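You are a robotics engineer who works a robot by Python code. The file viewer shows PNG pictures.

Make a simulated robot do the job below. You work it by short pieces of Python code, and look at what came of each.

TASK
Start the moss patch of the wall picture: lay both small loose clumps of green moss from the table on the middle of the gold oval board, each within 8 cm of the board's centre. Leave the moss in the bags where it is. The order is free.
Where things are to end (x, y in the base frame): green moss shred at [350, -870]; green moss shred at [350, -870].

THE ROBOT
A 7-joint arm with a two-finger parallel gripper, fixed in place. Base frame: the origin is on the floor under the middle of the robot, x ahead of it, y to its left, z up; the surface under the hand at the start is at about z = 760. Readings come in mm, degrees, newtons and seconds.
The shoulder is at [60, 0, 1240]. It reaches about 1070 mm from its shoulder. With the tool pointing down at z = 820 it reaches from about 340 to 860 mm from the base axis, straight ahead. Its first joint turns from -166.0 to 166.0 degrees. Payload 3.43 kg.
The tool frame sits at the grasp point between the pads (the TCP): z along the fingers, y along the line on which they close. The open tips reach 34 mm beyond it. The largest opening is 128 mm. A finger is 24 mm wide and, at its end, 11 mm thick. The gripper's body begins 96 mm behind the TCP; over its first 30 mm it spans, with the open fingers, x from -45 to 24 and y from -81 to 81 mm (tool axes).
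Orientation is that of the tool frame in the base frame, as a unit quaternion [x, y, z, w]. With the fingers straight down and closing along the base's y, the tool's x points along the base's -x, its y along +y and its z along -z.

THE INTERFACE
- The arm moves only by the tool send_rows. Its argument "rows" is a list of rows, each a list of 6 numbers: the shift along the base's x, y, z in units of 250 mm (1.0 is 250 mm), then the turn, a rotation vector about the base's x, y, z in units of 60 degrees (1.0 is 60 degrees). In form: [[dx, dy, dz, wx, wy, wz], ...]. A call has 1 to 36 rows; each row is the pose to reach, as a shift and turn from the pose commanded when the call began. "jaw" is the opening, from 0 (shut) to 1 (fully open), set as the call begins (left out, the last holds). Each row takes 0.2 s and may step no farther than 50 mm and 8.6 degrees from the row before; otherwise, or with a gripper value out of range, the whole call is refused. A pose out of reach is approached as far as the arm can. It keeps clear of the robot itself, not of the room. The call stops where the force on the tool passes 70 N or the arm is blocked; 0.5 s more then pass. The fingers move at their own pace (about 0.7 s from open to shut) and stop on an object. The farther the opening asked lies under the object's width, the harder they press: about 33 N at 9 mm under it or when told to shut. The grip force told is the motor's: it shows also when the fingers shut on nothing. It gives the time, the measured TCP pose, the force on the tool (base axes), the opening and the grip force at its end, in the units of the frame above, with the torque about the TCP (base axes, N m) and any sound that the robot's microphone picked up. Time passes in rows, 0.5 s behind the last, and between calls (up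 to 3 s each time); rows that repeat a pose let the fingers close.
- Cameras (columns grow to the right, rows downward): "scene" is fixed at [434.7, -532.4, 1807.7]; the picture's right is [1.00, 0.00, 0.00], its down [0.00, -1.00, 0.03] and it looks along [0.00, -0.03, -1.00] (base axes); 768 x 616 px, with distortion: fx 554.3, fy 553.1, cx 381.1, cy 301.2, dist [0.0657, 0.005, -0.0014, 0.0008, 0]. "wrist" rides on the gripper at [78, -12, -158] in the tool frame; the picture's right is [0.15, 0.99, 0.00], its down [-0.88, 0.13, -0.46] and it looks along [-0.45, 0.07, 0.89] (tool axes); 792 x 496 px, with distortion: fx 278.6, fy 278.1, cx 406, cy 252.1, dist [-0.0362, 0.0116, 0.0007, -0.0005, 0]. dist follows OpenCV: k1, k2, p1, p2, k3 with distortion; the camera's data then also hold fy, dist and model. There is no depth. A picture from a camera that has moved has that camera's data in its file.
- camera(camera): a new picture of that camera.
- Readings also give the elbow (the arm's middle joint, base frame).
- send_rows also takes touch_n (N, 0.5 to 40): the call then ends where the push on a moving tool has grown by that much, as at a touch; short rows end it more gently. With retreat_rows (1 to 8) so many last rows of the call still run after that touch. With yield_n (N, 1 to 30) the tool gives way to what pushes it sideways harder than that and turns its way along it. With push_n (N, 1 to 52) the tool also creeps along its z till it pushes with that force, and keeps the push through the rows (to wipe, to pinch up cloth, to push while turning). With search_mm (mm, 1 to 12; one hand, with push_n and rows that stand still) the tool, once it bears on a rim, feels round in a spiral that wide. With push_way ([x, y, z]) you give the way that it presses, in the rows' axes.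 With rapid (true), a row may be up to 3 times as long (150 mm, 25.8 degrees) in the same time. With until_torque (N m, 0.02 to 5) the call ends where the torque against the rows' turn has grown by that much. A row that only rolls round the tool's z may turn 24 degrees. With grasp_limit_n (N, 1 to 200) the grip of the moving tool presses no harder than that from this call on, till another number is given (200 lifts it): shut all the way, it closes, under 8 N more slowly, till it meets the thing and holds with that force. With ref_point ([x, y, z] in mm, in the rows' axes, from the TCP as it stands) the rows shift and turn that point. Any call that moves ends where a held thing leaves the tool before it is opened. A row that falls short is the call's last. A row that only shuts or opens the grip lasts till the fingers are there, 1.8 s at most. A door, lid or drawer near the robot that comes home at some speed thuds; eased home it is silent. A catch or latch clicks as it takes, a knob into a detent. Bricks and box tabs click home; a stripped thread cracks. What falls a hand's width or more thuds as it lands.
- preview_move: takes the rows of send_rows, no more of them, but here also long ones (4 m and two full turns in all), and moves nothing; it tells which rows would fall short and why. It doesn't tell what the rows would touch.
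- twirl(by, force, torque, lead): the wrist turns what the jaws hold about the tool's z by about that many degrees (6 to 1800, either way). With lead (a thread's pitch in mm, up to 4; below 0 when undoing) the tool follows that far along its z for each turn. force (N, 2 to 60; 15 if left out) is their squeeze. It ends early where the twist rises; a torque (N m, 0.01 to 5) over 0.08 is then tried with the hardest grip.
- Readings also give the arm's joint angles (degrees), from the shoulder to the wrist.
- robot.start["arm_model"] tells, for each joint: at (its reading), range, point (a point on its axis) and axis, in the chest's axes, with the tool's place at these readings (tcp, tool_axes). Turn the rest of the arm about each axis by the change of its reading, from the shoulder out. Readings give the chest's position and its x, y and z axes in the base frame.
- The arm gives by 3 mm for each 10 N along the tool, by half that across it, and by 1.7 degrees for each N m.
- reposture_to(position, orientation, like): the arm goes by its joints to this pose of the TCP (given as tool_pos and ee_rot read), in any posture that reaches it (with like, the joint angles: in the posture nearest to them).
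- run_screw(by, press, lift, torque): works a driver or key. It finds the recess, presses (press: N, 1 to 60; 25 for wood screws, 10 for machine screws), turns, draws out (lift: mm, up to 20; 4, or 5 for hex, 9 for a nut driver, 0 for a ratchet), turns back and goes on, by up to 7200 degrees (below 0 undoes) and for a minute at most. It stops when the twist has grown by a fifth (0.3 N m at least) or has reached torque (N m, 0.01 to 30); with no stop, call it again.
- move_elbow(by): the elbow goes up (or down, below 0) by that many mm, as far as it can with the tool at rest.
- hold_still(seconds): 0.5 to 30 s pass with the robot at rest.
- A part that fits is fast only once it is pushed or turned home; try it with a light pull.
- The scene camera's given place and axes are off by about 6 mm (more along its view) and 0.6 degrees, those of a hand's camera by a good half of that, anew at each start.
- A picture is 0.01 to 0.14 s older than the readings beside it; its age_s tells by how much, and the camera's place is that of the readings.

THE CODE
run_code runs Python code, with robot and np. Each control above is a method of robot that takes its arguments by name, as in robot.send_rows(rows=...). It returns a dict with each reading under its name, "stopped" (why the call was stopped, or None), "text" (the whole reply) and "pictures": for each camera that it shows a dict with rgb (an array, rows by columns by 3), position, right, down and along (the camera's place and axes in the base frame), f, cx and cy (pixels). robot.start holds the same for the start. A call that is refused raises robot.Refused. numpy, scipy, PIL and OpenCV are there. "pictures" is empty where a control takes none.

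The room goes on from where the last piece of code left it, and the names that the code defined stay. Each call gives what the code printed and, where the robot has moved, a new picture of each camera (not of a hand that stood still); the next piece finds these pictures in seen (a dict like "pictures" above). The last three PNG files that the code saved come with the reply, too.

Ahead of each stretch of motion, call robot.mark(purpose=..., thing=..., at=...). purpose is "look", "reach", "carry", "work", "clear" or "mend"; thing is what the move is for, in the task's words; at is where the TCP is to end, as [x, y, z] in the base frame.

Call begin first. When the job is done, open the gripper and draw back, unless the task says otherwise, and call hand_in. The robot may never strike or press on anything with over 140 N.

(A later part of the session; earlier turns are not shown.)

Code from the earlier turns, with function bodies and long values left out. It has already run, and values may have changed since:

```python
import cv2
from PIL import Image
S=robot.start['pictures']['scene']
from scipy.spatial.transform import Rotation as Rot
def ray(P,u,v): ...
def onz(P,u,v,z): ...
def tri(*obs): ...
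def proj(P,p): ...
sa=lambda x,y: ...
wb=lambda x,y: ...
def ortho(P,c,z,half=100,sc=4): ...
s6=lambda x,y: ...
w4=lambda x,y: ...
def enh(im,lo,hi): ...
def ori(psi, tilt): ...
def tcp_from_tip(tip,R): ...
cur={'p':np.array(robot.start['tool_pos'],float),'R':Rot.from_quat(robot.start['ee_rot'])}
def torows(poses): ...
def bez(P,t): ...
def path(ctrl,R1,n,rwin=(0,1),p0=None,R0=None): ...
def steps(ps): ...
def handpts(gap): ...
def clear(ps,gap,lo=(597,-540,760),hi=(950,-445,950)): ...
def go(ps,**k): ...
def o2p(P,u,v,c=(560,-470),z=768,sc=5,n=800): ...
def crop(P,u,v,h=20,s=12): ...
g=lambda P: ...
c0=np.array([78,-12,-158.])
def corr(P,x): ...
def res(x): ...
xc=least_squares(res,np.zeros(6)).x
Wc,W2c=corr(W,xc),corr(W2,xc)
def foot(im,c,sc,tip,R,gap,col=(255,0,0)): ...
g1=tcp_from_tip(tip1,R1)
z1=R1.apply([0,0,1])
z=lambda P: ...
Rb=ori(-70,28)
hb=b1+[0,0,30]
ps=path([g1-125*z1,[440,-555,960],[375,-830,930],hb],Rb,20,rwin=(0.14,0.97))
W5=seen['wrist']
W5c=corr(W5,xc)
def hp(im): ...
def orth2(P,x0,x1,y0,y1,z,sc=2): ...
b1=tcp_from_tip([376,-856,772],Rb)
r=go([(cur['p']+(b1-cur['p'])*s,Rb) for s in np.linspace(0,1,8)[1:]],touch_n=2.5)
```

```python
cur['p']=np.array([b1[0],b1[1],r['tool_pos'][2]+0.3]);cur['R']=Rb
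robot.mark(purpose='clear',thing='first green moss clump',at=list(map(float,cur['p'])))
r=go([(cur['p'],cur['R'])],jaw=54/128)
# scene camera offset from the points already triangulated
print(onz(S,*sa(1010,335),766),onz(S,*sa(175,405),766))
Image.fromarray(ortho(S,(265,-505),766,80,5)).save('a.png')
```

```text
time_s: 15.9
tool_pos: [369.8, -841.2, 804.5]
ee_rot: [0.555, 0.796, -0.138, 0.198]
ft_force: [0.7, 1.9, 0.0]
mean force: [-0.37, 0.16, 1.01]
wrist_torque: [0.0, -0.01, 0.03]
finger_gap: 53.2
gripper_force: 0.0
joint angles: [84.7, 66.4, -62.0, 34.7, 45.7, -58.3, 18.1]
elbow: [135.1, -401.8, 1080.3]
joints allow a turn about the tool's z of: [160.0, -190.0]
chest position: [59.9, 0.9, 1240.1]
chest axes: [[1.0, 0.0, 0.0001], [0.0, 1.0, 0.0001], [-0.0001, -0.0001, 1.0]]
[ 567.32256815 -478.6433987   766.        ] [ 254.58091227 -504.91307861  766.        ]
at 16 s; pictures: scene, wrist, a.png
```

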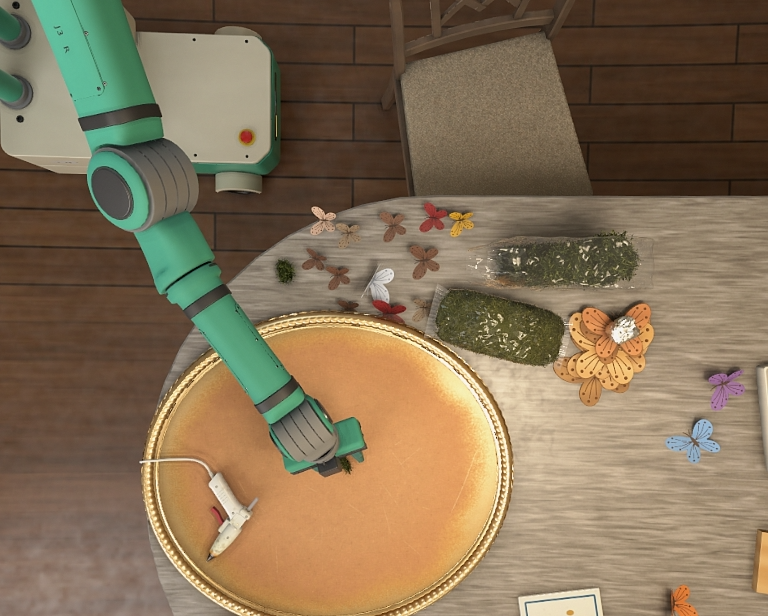

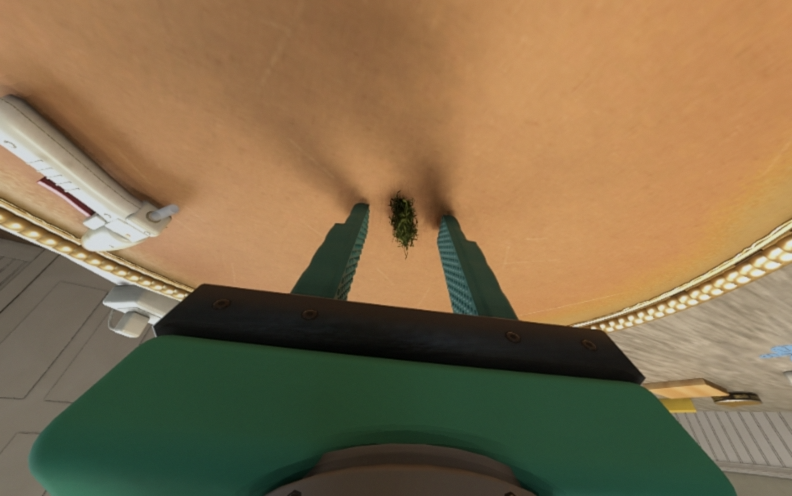

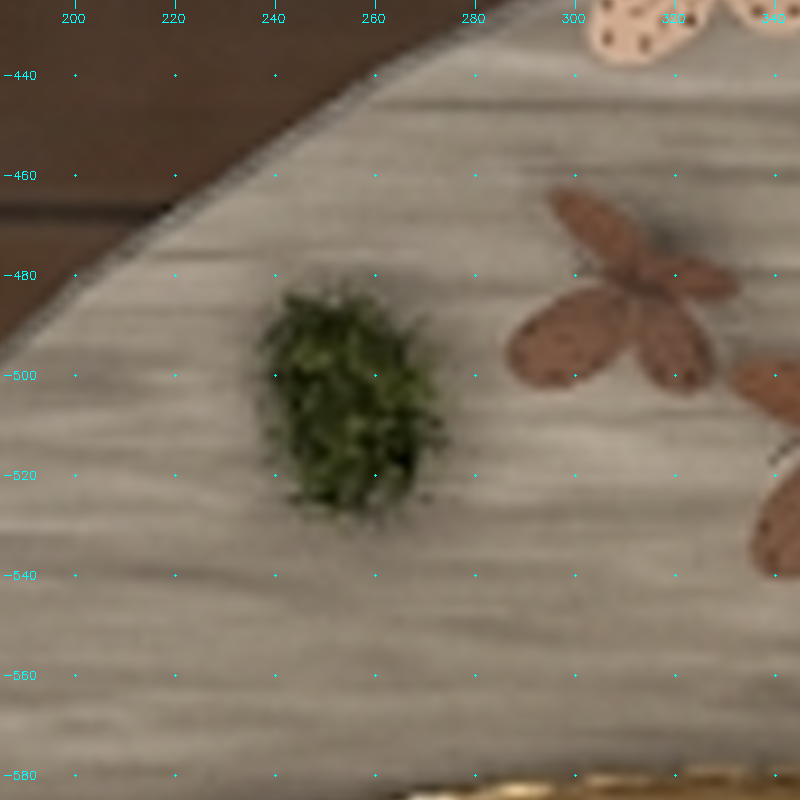

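```python
R2=ori(-80,23)
tip2=np.array([259,-497,765.]);g2=tcp_from_tip(tip2,R2);h2=g2+[0,0,50]
zb=Rb.apply([0,0,1])
ps=path([cur['p']-100*zb,[300,-620,930],[258,-490,915],h2],R2,16,rwin=(0.1,0.95))
print(steps(ps));print(np.array([p+34*R.apply([0,0,1]) for p,R in ps]).round())
print(robot.preview_move(rows=torows(ps+[(g2,R2)]))['text'])
```

```text
(np.float64(41.94327389979703), 1.2878809389980663)
[[ 375. -854.  778.]
 [ 373. -848.  789.]
 [ 369. -835.  803.]
 [ 362. -815.  820.]
 [ 353. -788.  836.]
 [ 342. -755.  850.]
 [ 330. -718.  862.]
 [ 318. -679.  870.]
 [ 305. -639.  874.]
 [ 292. -600.  874.]
 [ 281. -565.  869.]
 [ 271. -535.  860.]
 [ 264. -513.  846.]
 [ 260. -501.  831.]
 [ 259. -498.  819.]
 [ 259. -497.  815.]]
every row is in reach
at 16 s; pictures: scene, wrist
```

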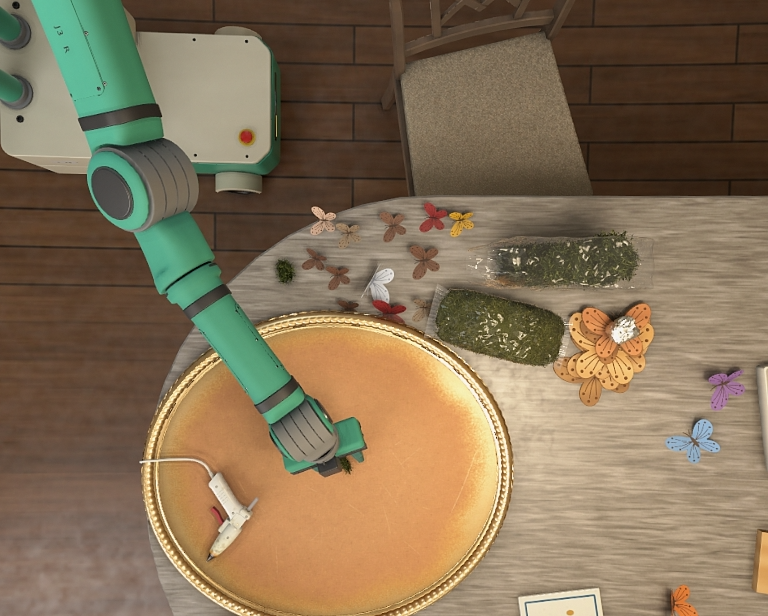

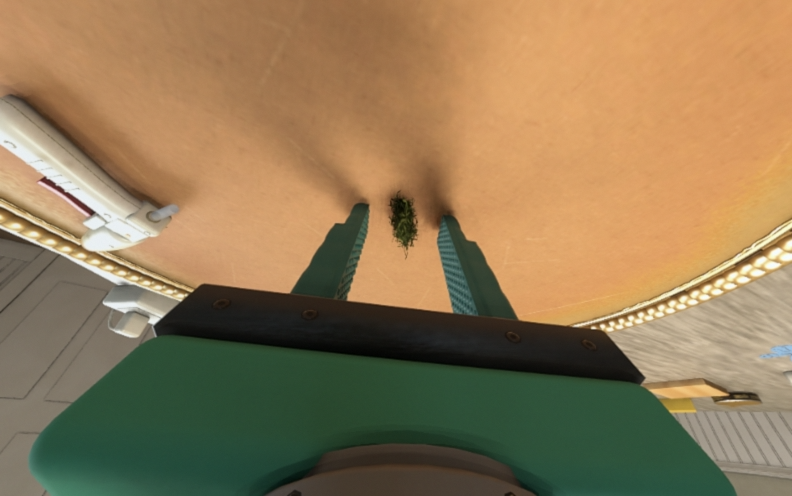

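```python
robot.mark(purpose='reach',thing='second green moss clump near the table edge',at=list(map(float,g2)))
r=go(ps,jaw=48/128)
```

```text
time_s: 19.9
tool_pos: [254.3, -484.2, 847.3]
ee_rot: [0.629, 0.752, -0.126, 0.154]
ft_force: [0.2, 1.0, -0.1]
wrist_torque: [0.0, 0.04, -0.03]
finger_gap: 47.7
gripper_force: 0.1
joint angles: [128.7, 44.2, -86.3, 124.5, 29.6, -104.7, 57.0]
elbow: [-97.5, -263.2, 928.5]
joints allow a turn about the tool's z of: [150.0, -300.0]
chest position: [59.8, 0.9, 1240.2]
chest axes: [[1.0, 0.0, 0.0001], [0.0, 1.0, 0.0001], [-0.0001, -0.0001, 1.0]]
at 20 s; pictures: scene, wrist
```

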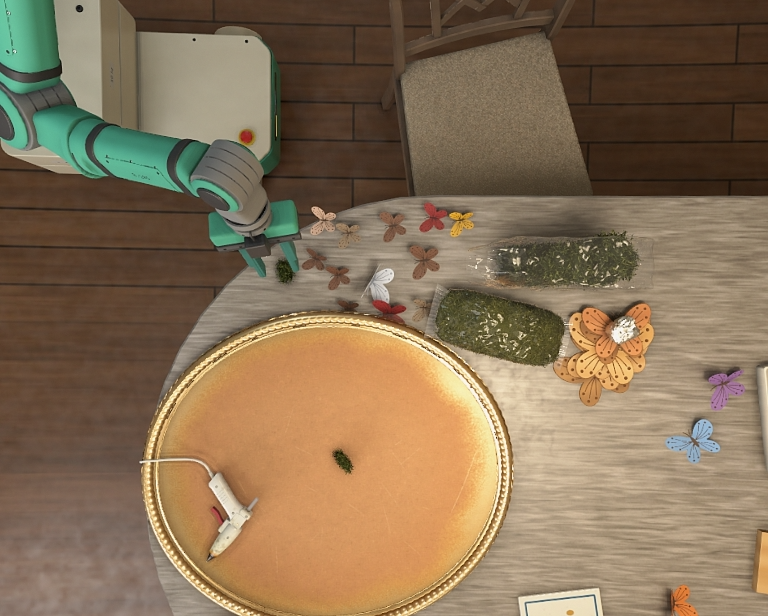

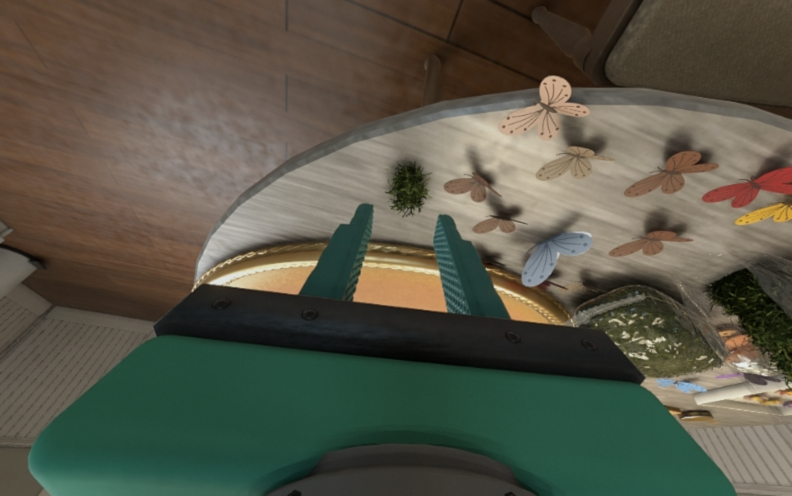

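```python
W6=seen['wrist'];W6c=corr(W6,xc);S6=seen['scene']
pc=W6['position']-Rot.from_quat(r['ee_rot']).apply(c0);print('cam-derived TCP',pc,'cmd',cur['p'])
c=(265,-497)
Image.fromarray(np.hstack([foot(ortho(W6c,c,zz,65,6),c,6,tip2,R2,48) for zz in(759,766)])).save('a.png')
print(onz(S6,343.5,461,775))
```

```text
cam-derived TCP [ 256.68022857 -483.18593966  847.05981861] cmd [ 256.69310855 -483.91696848  846.29716502]
[ 365.13945588 -862.02741747  775.        ]
at 20 s; pictures: a.png
```

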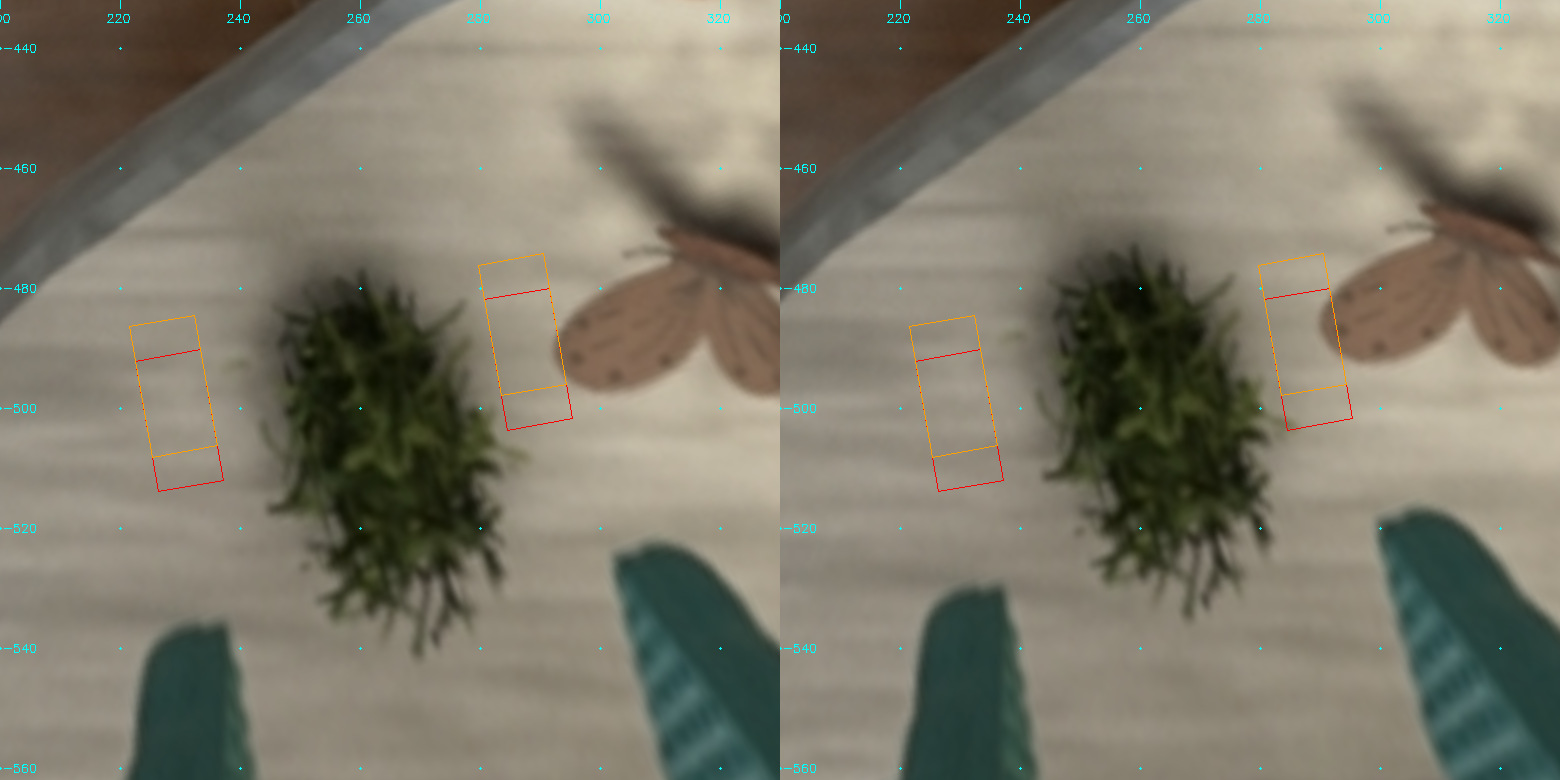

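```python
R2=ori(-82,23);tip2=np.array([259,-498.5,764.]);g2=tcp_from_tip(tip2,R2)
robot.mark(purpose='reach',thing='second green moss clump near the table edge',at=list(map(float,g2)))
r=go(path([g2+[0,0,9]],R2,4),jaw=42/128)
r=go([(g2+[0,0,4.5],R2),(g2,R2)],touch_n=3)
W7=r['pictures'].get('wrist') or robot.camera(camera='wrist')['pictures']['wrist']
Image.fromarray(z(W7) if callable(z) else W7['rgb']).save('a.png')
```

```text
time_s: 21.1
tool_pos: [256.1, -486.1, 804.4]
ee_rot: [0.642, 0.74, -0.128, 0.153]
ft_force: [1.0, 0.5, 0.7]
wrist_torque: [0.01, -0.01, 0.0]
finger_gap: 41.8
gripper_force: 0.0
joint angles: [130.8, 41.8, -90.8, 121.2, 25.3, -100.6, 57.7]
elbow: [-97.1, -245.5, 915.3]
joints allow a turn about the tool's z of: [150.0, -300.0]
chest position: [59.8, 0.9, 1240.2]
chest axes: [[1.0, 0.0, 0.0001], [0.0, 1.0, 0.0001], [-0.0001, -0.0001, 1.0]]
time_s: 22.4
tool_pos: [255.8, -486.2, 795.4]
ee_rot: [0.642, 0.74, -0.128, 0.153]
ft_force: [0.0, 0.6, 0.4]
wrist_torque: [-0.04, 0.02, 0.04]
finger_gap: 41.8
gripper_force: 0.1
joint angles: [131.4, 41.3, -91.7, 120.6, 24.6, -99.6, 57.2]
elbow: [-100.6, -241.5, 914.0]
joints allow a turn about the tool's z of: [150.0, -300.0]
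chest position: [59.8, 0.9, 1240.2]
chest axes: [[1.0, 0.0, 0.0001], [0.0, 1.0, 0.0001], [-0.0001, -0.0001, 1.0]]
stopped in row 2: the force on the tool changed by as much as was asked; the commanded pose now lies on the row's line, as far along as the tool got
at 22 s; pictures: scene, wrist, a.png
```

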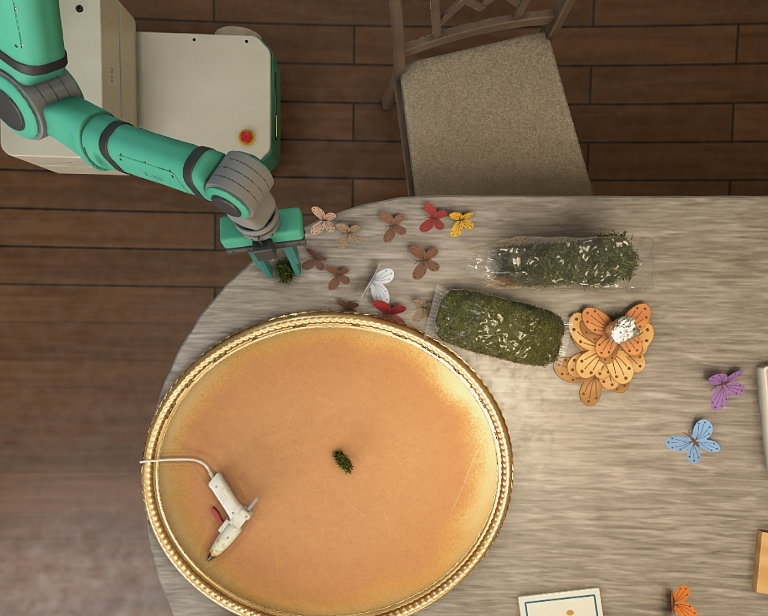

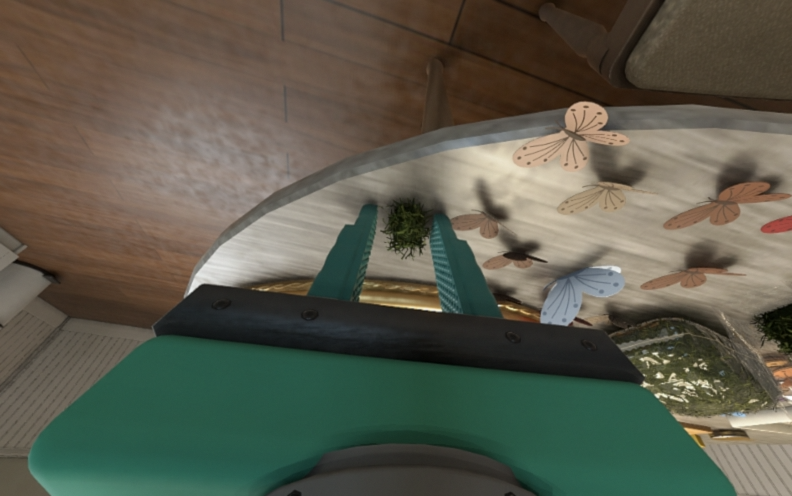

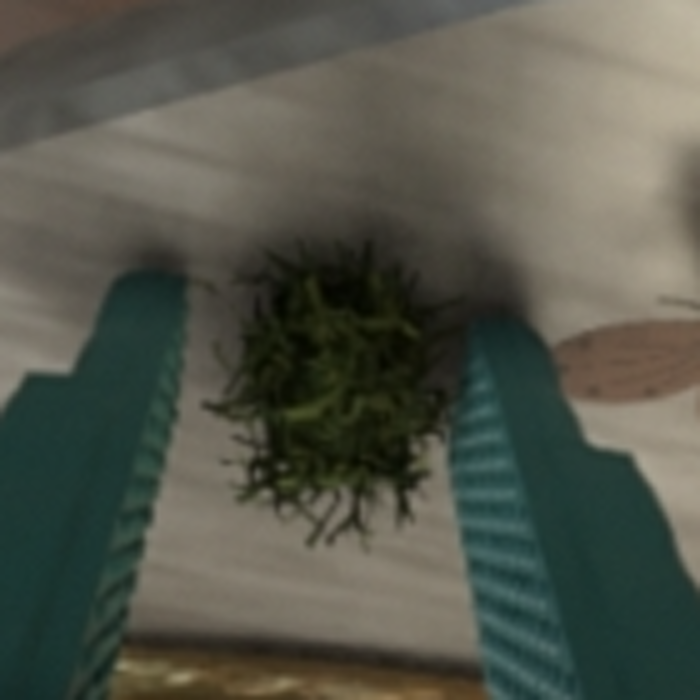

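```python
cur['p']=np.array([g2[0],g2[1],795.6]);cur['R']=R2
robot.mark(purpose='reach',thing='second green moss clump near the table edge',at=list(map(float,cur['p'])))
r=go([(cur['p'],cur['R'])],jaw=0,grasp_limit_n=3)
W8=r['pictures'].get('wrist') or robot.camera(camera='wrist')['pictures']['wrist']
Image.fromarray(z(W8)).save('a.png')
```

```text
time_s: 24.9
tool_pos: [256.2, -485.8, 795.3]
ee_rot: [0.642, 0.74, -0.128, 0.153]
ft_force: [0.9, 0.6, -0.2]
mean force: [0.21, 0.09, 0.56]
wrist_torque: [0.05, 0.02, 0.01]
finger_gap: 1.7
gripper_force: 11.7
joint angles: [131.4, 41.3, -91.7, 120.6, 24.6, -99.6, 57.2]
elbow: [-94.8, -241.3, 910.4]
joints allow a turn about the tool's z of: [150.0, -300.0]
chest position: [59.8, 0.9, 1240.2]
chest axes: [[1.0, 0.0, 0.0001], [0.0, 1.0, 0.0001], [-0.0001, -0.0001, 1.0]]
at 25 s; pictures: scene, wrist, a.png
```

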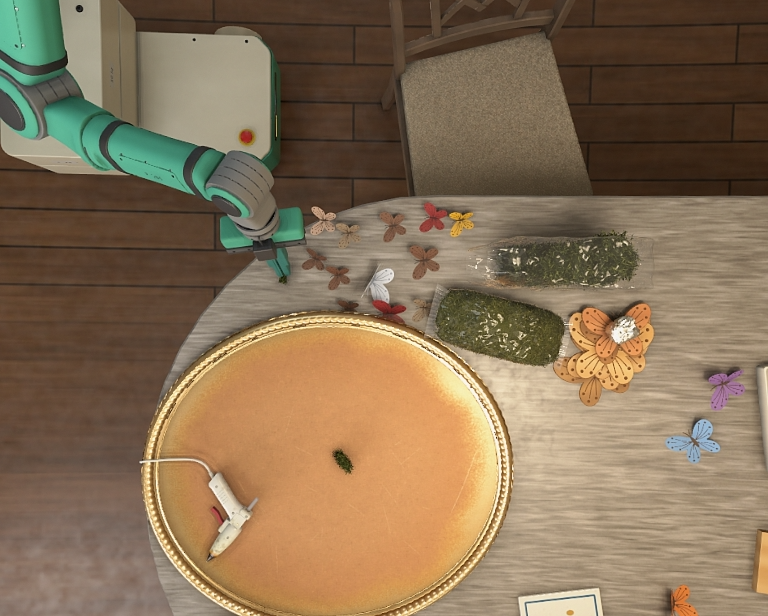

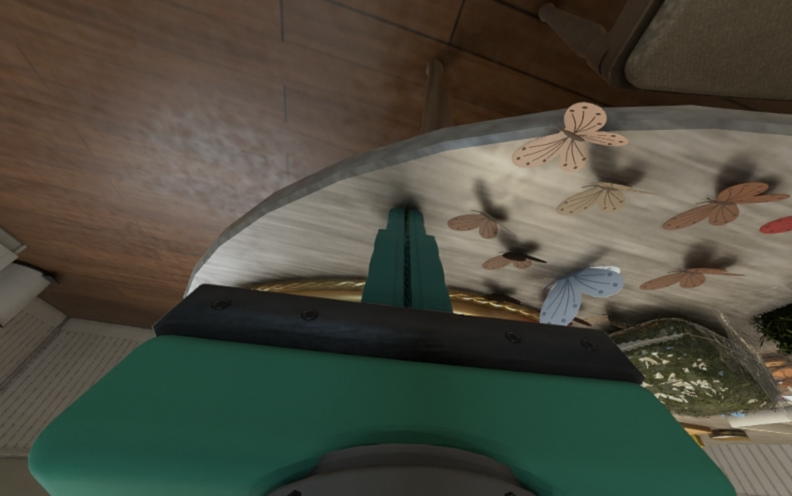

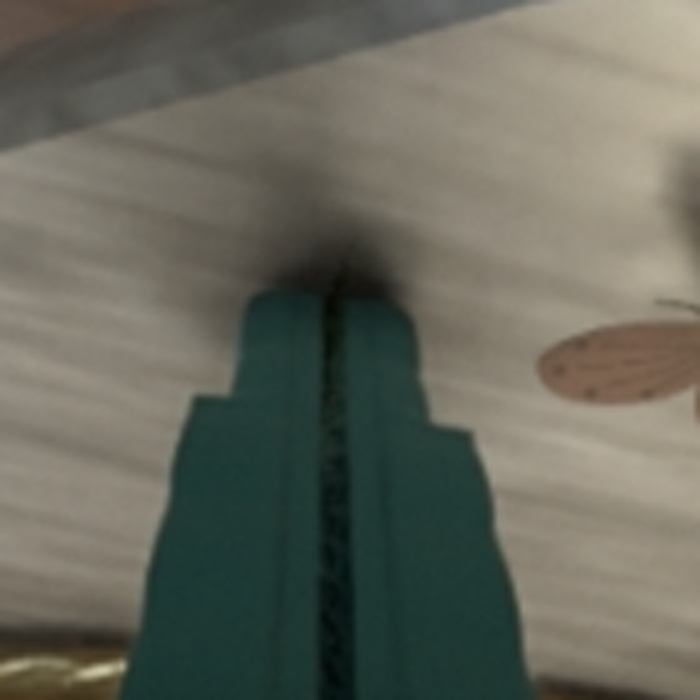

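```python
Rb2=ori(-72,28);b2=tcp_from_tip([326,-868,772.5],Rb2);hb2=b2+[0,0,14]
ps=path([cur['p']+[0,0,130],[280,-600,930],[318,-845,915],hb2],Rb2,17,rwin=(0.15,0.9))
print(steps(ps));print(np.array([p+34*R.apply([0,0,1]) for p,R in ps]).round())
pv=robot.preview_move(rows=torows(ps+[(b2,Rb2)]))['text'];print(pv)
if 'every row' in pv:
    robot.mark(purpose='carry',thing='second green moss clump to the middle of the gold oval board',at=list(map(float,b2)))
    r=go(ps)
    if not r['stopped']:
        r=go([(hb2+(b2-hb2)*s,Rb2) for s in(0.3,0.55,0.8,1)],touch_n=2.5)
```

```text
(np.float64(43.66456474189229), 1.3661598121042713)
[[ 259. -499.  768.]
 [ 259. -499.  780.]
 [ 260. -502.  799.]
 [ 262. -512.  824.]
 [ 266. -533.  848.]
 [ 272. -566.  865.]
 [ 279. -605.  875.]
 [ 287. -647.  879.]
 [ 294. -690.  878.]
 [ 302. -733.  872.]
 [ 309. -772.  863.]
 [ 315. -807.  851.]
 [ 320. -835.  836.]
 [ 323. -854.  818.]
 [ 325. -864.  802.]
 [ 326. -868.  790.]
 [ 326. -868.  786.]]
every row is in reach
time_s: 28.9
tool_pos: [319.6, -853.2, 817.1]
ee_rot: [0.572, 0.784, -0.141, 0.196]
ft_force: [0.1, -0.6, -0.5]
wrist_torque: [0.01, -0.03, 0.02]
finger_gap: 1.6
gripper_force: 10.3
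joint angles: [90.3, 66.1, -62.8, 39.5, 45.9, -60.6, 18.9]
elbow: [95.8, -402.8, 1082.2]
joints allow a turn about the tool's z of: [160.0, -190.0]
chest position: [59.9, 0.8, 1240.2]
chest axes: [[1.0, 0.0, 0.0001], [0.0, 1.0, 0.0001], [-0.0001, -0.0001, 1.0]]
time_s: 30.4
tool_pos: [321.9, -853.4, 804.1]
ee_rot: [0.571, 0.784, -0.142, 0.196]
ft_force: [0.3, 0.6, 1.3]
wrist_torque: [0.0, 0.04, 0.0]
finger_gap: 1.6
gripper_force: 10.1
joint angles: [89.3, 65.7, -62.5, 37.4, 45.8, -59.1, 18.2]
elbow: [101.6, -402.7, 1079.7]
joints allow a turn about the tool's z of: [160.0, -190.0]
chest position: [59.8, 0.9, 1240.2]
chest axes: [[1.0, 0.0, 0.0001], [0.0, 1.0, 0.0001], [-0.0001, -0.0001, 1.0]]
stopped in row 4: the force on the tool changed by as much as was asked; the commanded pose now lies on the row's line, as far along as the tool got
at 30 s; pictures: scene, wrist
```

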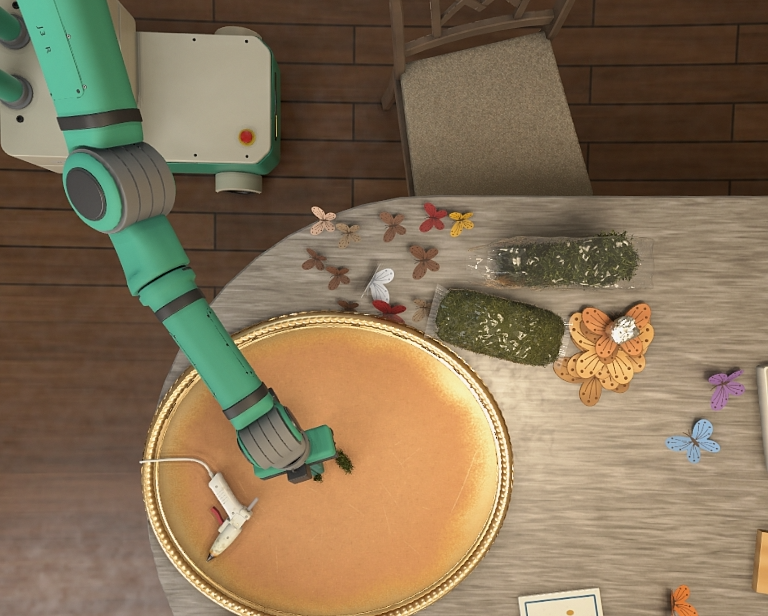

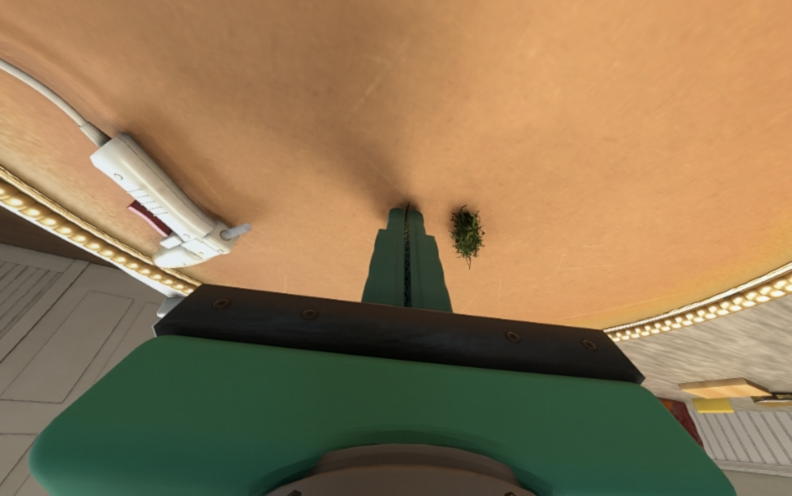

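```python
cur['p']=np.array([b2[0],b2[1],804.1]);cur['R']=Rb2
zb=Rb2.apply([0,0,1]);end=np.array([285,-690,980.])
robot.mark(purpose='clear',thing='second green moss clump',at=list(map(float,end)))
r=go([(cur['p'],cur['R'])],jaw=34/128)
W9=r['pictures'].get('wrist')
if W9 is not None: Image.fromarray(cv2.resize(W9['rgb'][150:300,340:520],None,fx=5,fy=5,interpolation=cv2.INTER_CUBIC)).save('a.png')
ps=path([cur['p']-90*zb,end],Rb2,10);print(steps(ps))
r=go(ps)
```

```text
time_s: 31.0
tool_pos: [319.7, -853.2, 805.1]
ee_rot: [0.572, 0.784, -0.141, 0.195]
ft_force: [-0.3, 0.6, 0.8]
mean force: [0.17, 0.38, 1.11]
wrist_torque: [-0.02, -0.01, 0.0]
finger_gap: 34.4
gripper_force: 0.0
joint angles: [89.4, 65.6, -62.5, 37.5, 45.8, -59.1, 18.1]
elbow: [98.7, -401.1, 1079.5]
joints allow a turn about the tool's z of: [160.0, -190.0]
chest position: [59.9, 0.9, 1240.2]
chest axes: [[1.0, 0.0, 0.0001], [0.0, 1.0, 0.0001], [-0.0001, -0.0001, 1.0]]
(np.float64(37.71297653032862), 0.0)
time_s: 33.4
tool_pos: [285.0, -689.6, 981.2]
ee_rot: [0.571, 0.784, -0.142, 0.196]
ft_force: [-0.7, -0.5, 0.2]
wrist_torque: [0.0, 0.01, 0.02]
finger_gap: 34.6
gripper_force: 0.1
joint angles: [111.3, 62.1, -64.2, 96.3, 43.0, -94.5, 39.0]
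elbow: [-49.2, -378.9, 1053.6]
joints allow a turn about the tool's z of: [230.0, -230.0]
chest position: [59.9, 0.9, 1240.2]
chest axes: [[1.0, 0.0, 0.0001], [0.0, 1.0, 0.0001], [-0.0001, -0.0001, 1.0]]
at 33 s; pictures: scene, wrist
```

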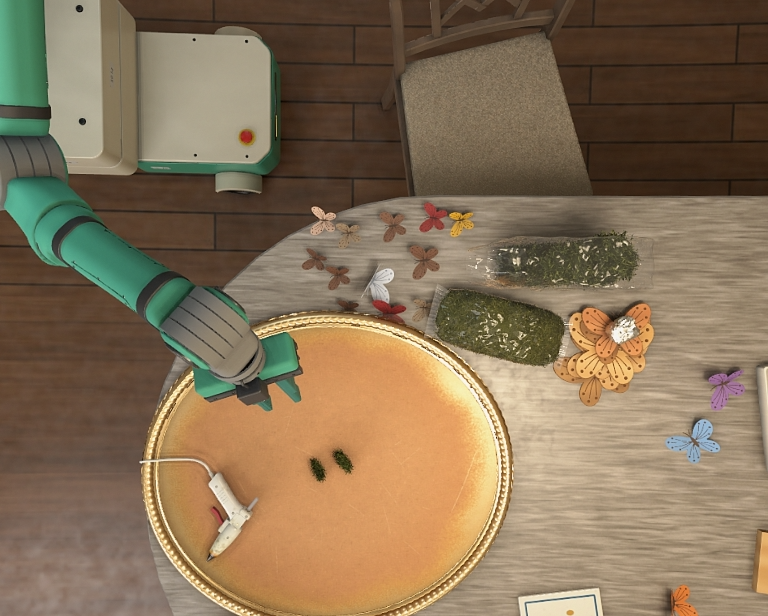

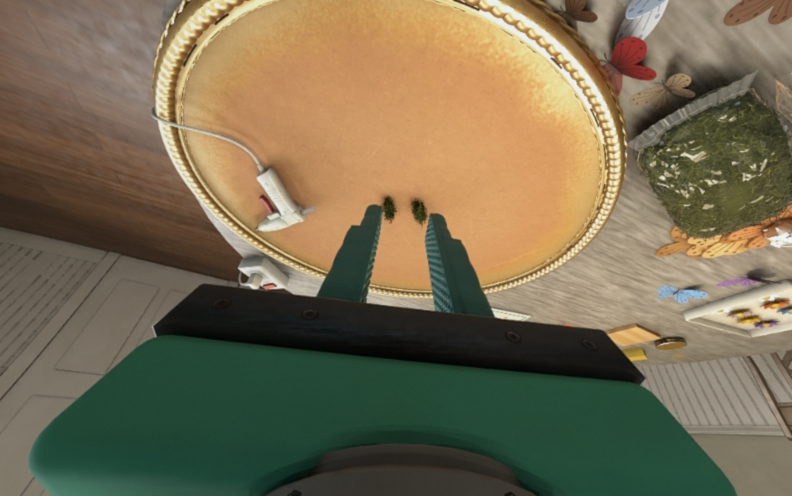

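```python
Se=seen['scene'];We=corr(seen['wrist'],xc)
for a,b in(((343.5,461),(419,211)),((317.5,469),(389.5,208))):
    p=onz(Se,*a,775);q=onz(We,*b,775)
    print(p.round(),q.round(),np.hypot(*(p[:2]-[350,-870])).round(),np.hypot(*(q[:2]-[350,-870])).round())
Image.fromarray(np.vstack([cv2.resize(P['rgb'][195:375,255:675],None,fx=3,fy=3,interpolation=cv2.INTER_CUBIC) for P in(S,Se)])).save('a.png')
Image.fromarray(np.hstack([cv2.resize(P['rgb'][420:580,130:390],None,fx=3,fy=3,interpolation=cv2.INTER_CUBIC) for P in(S,Se)])).save('b.png')
```

```text
[ 365. -862.  775.] [ 373. -853.  775.] 17.0 28.0
[ 317. -877.  775.] [ 328. -870.  775.] 34.0 22.0
at 33 s; pictures: a.png, b.png
```

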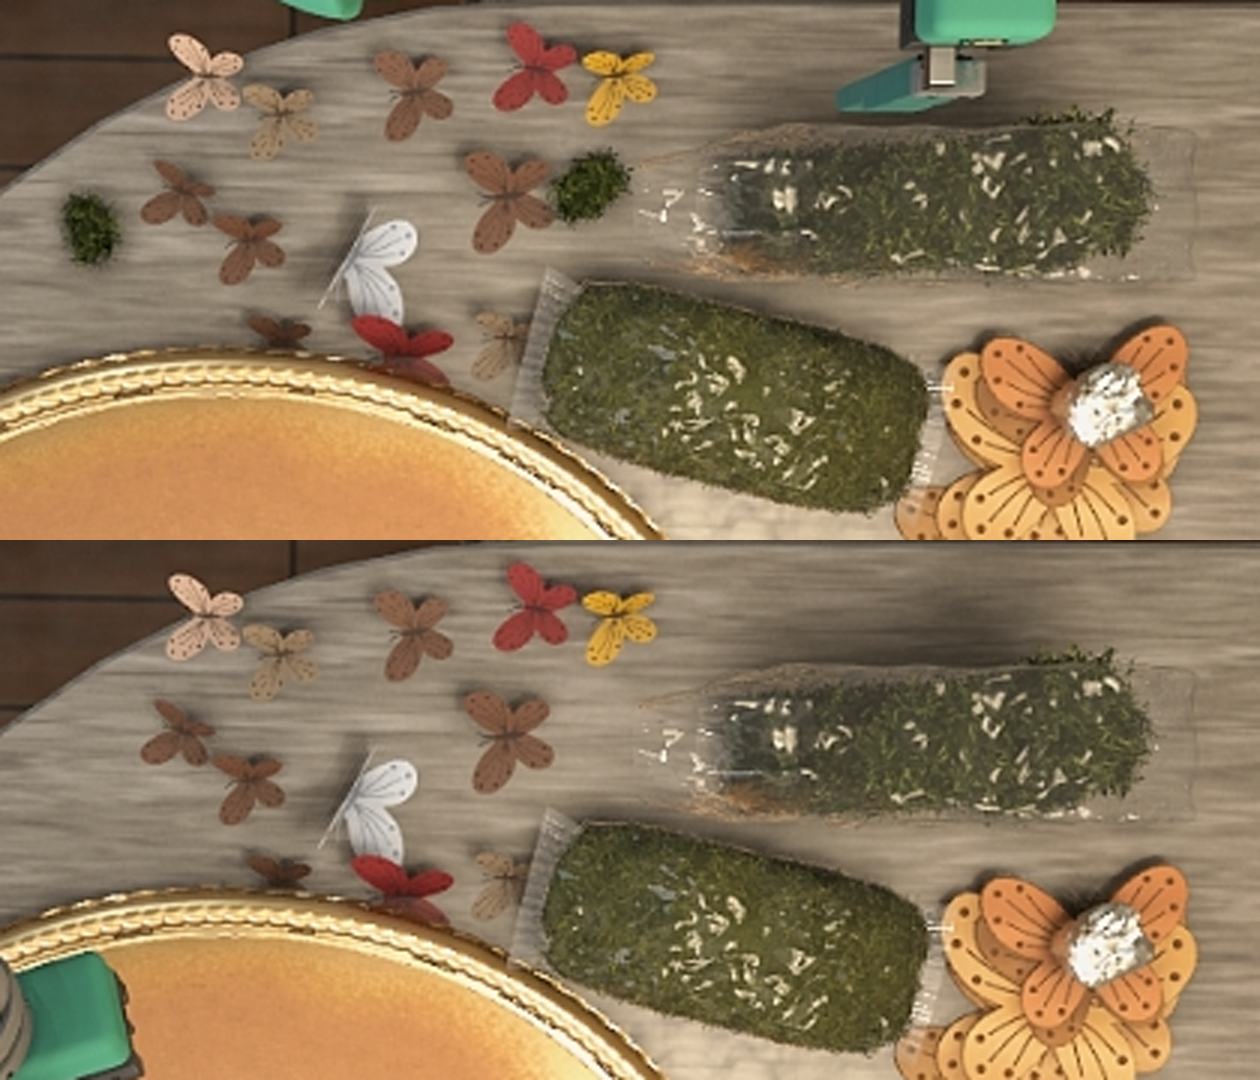

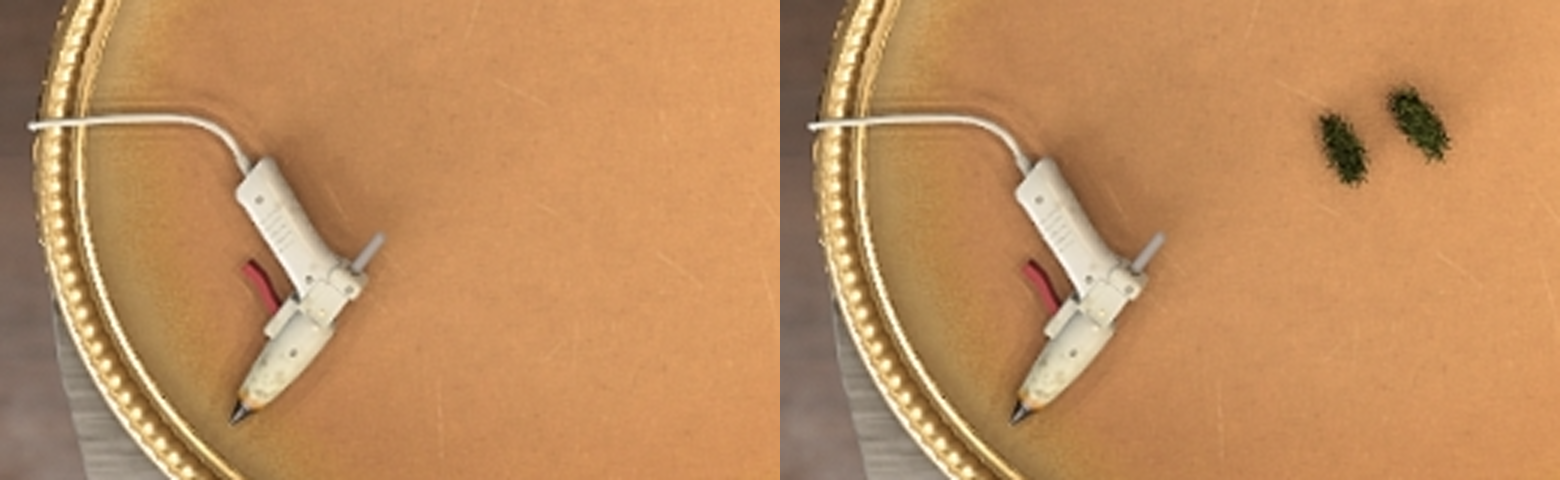

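Request:
hand_in()

```text
Handed in.
```

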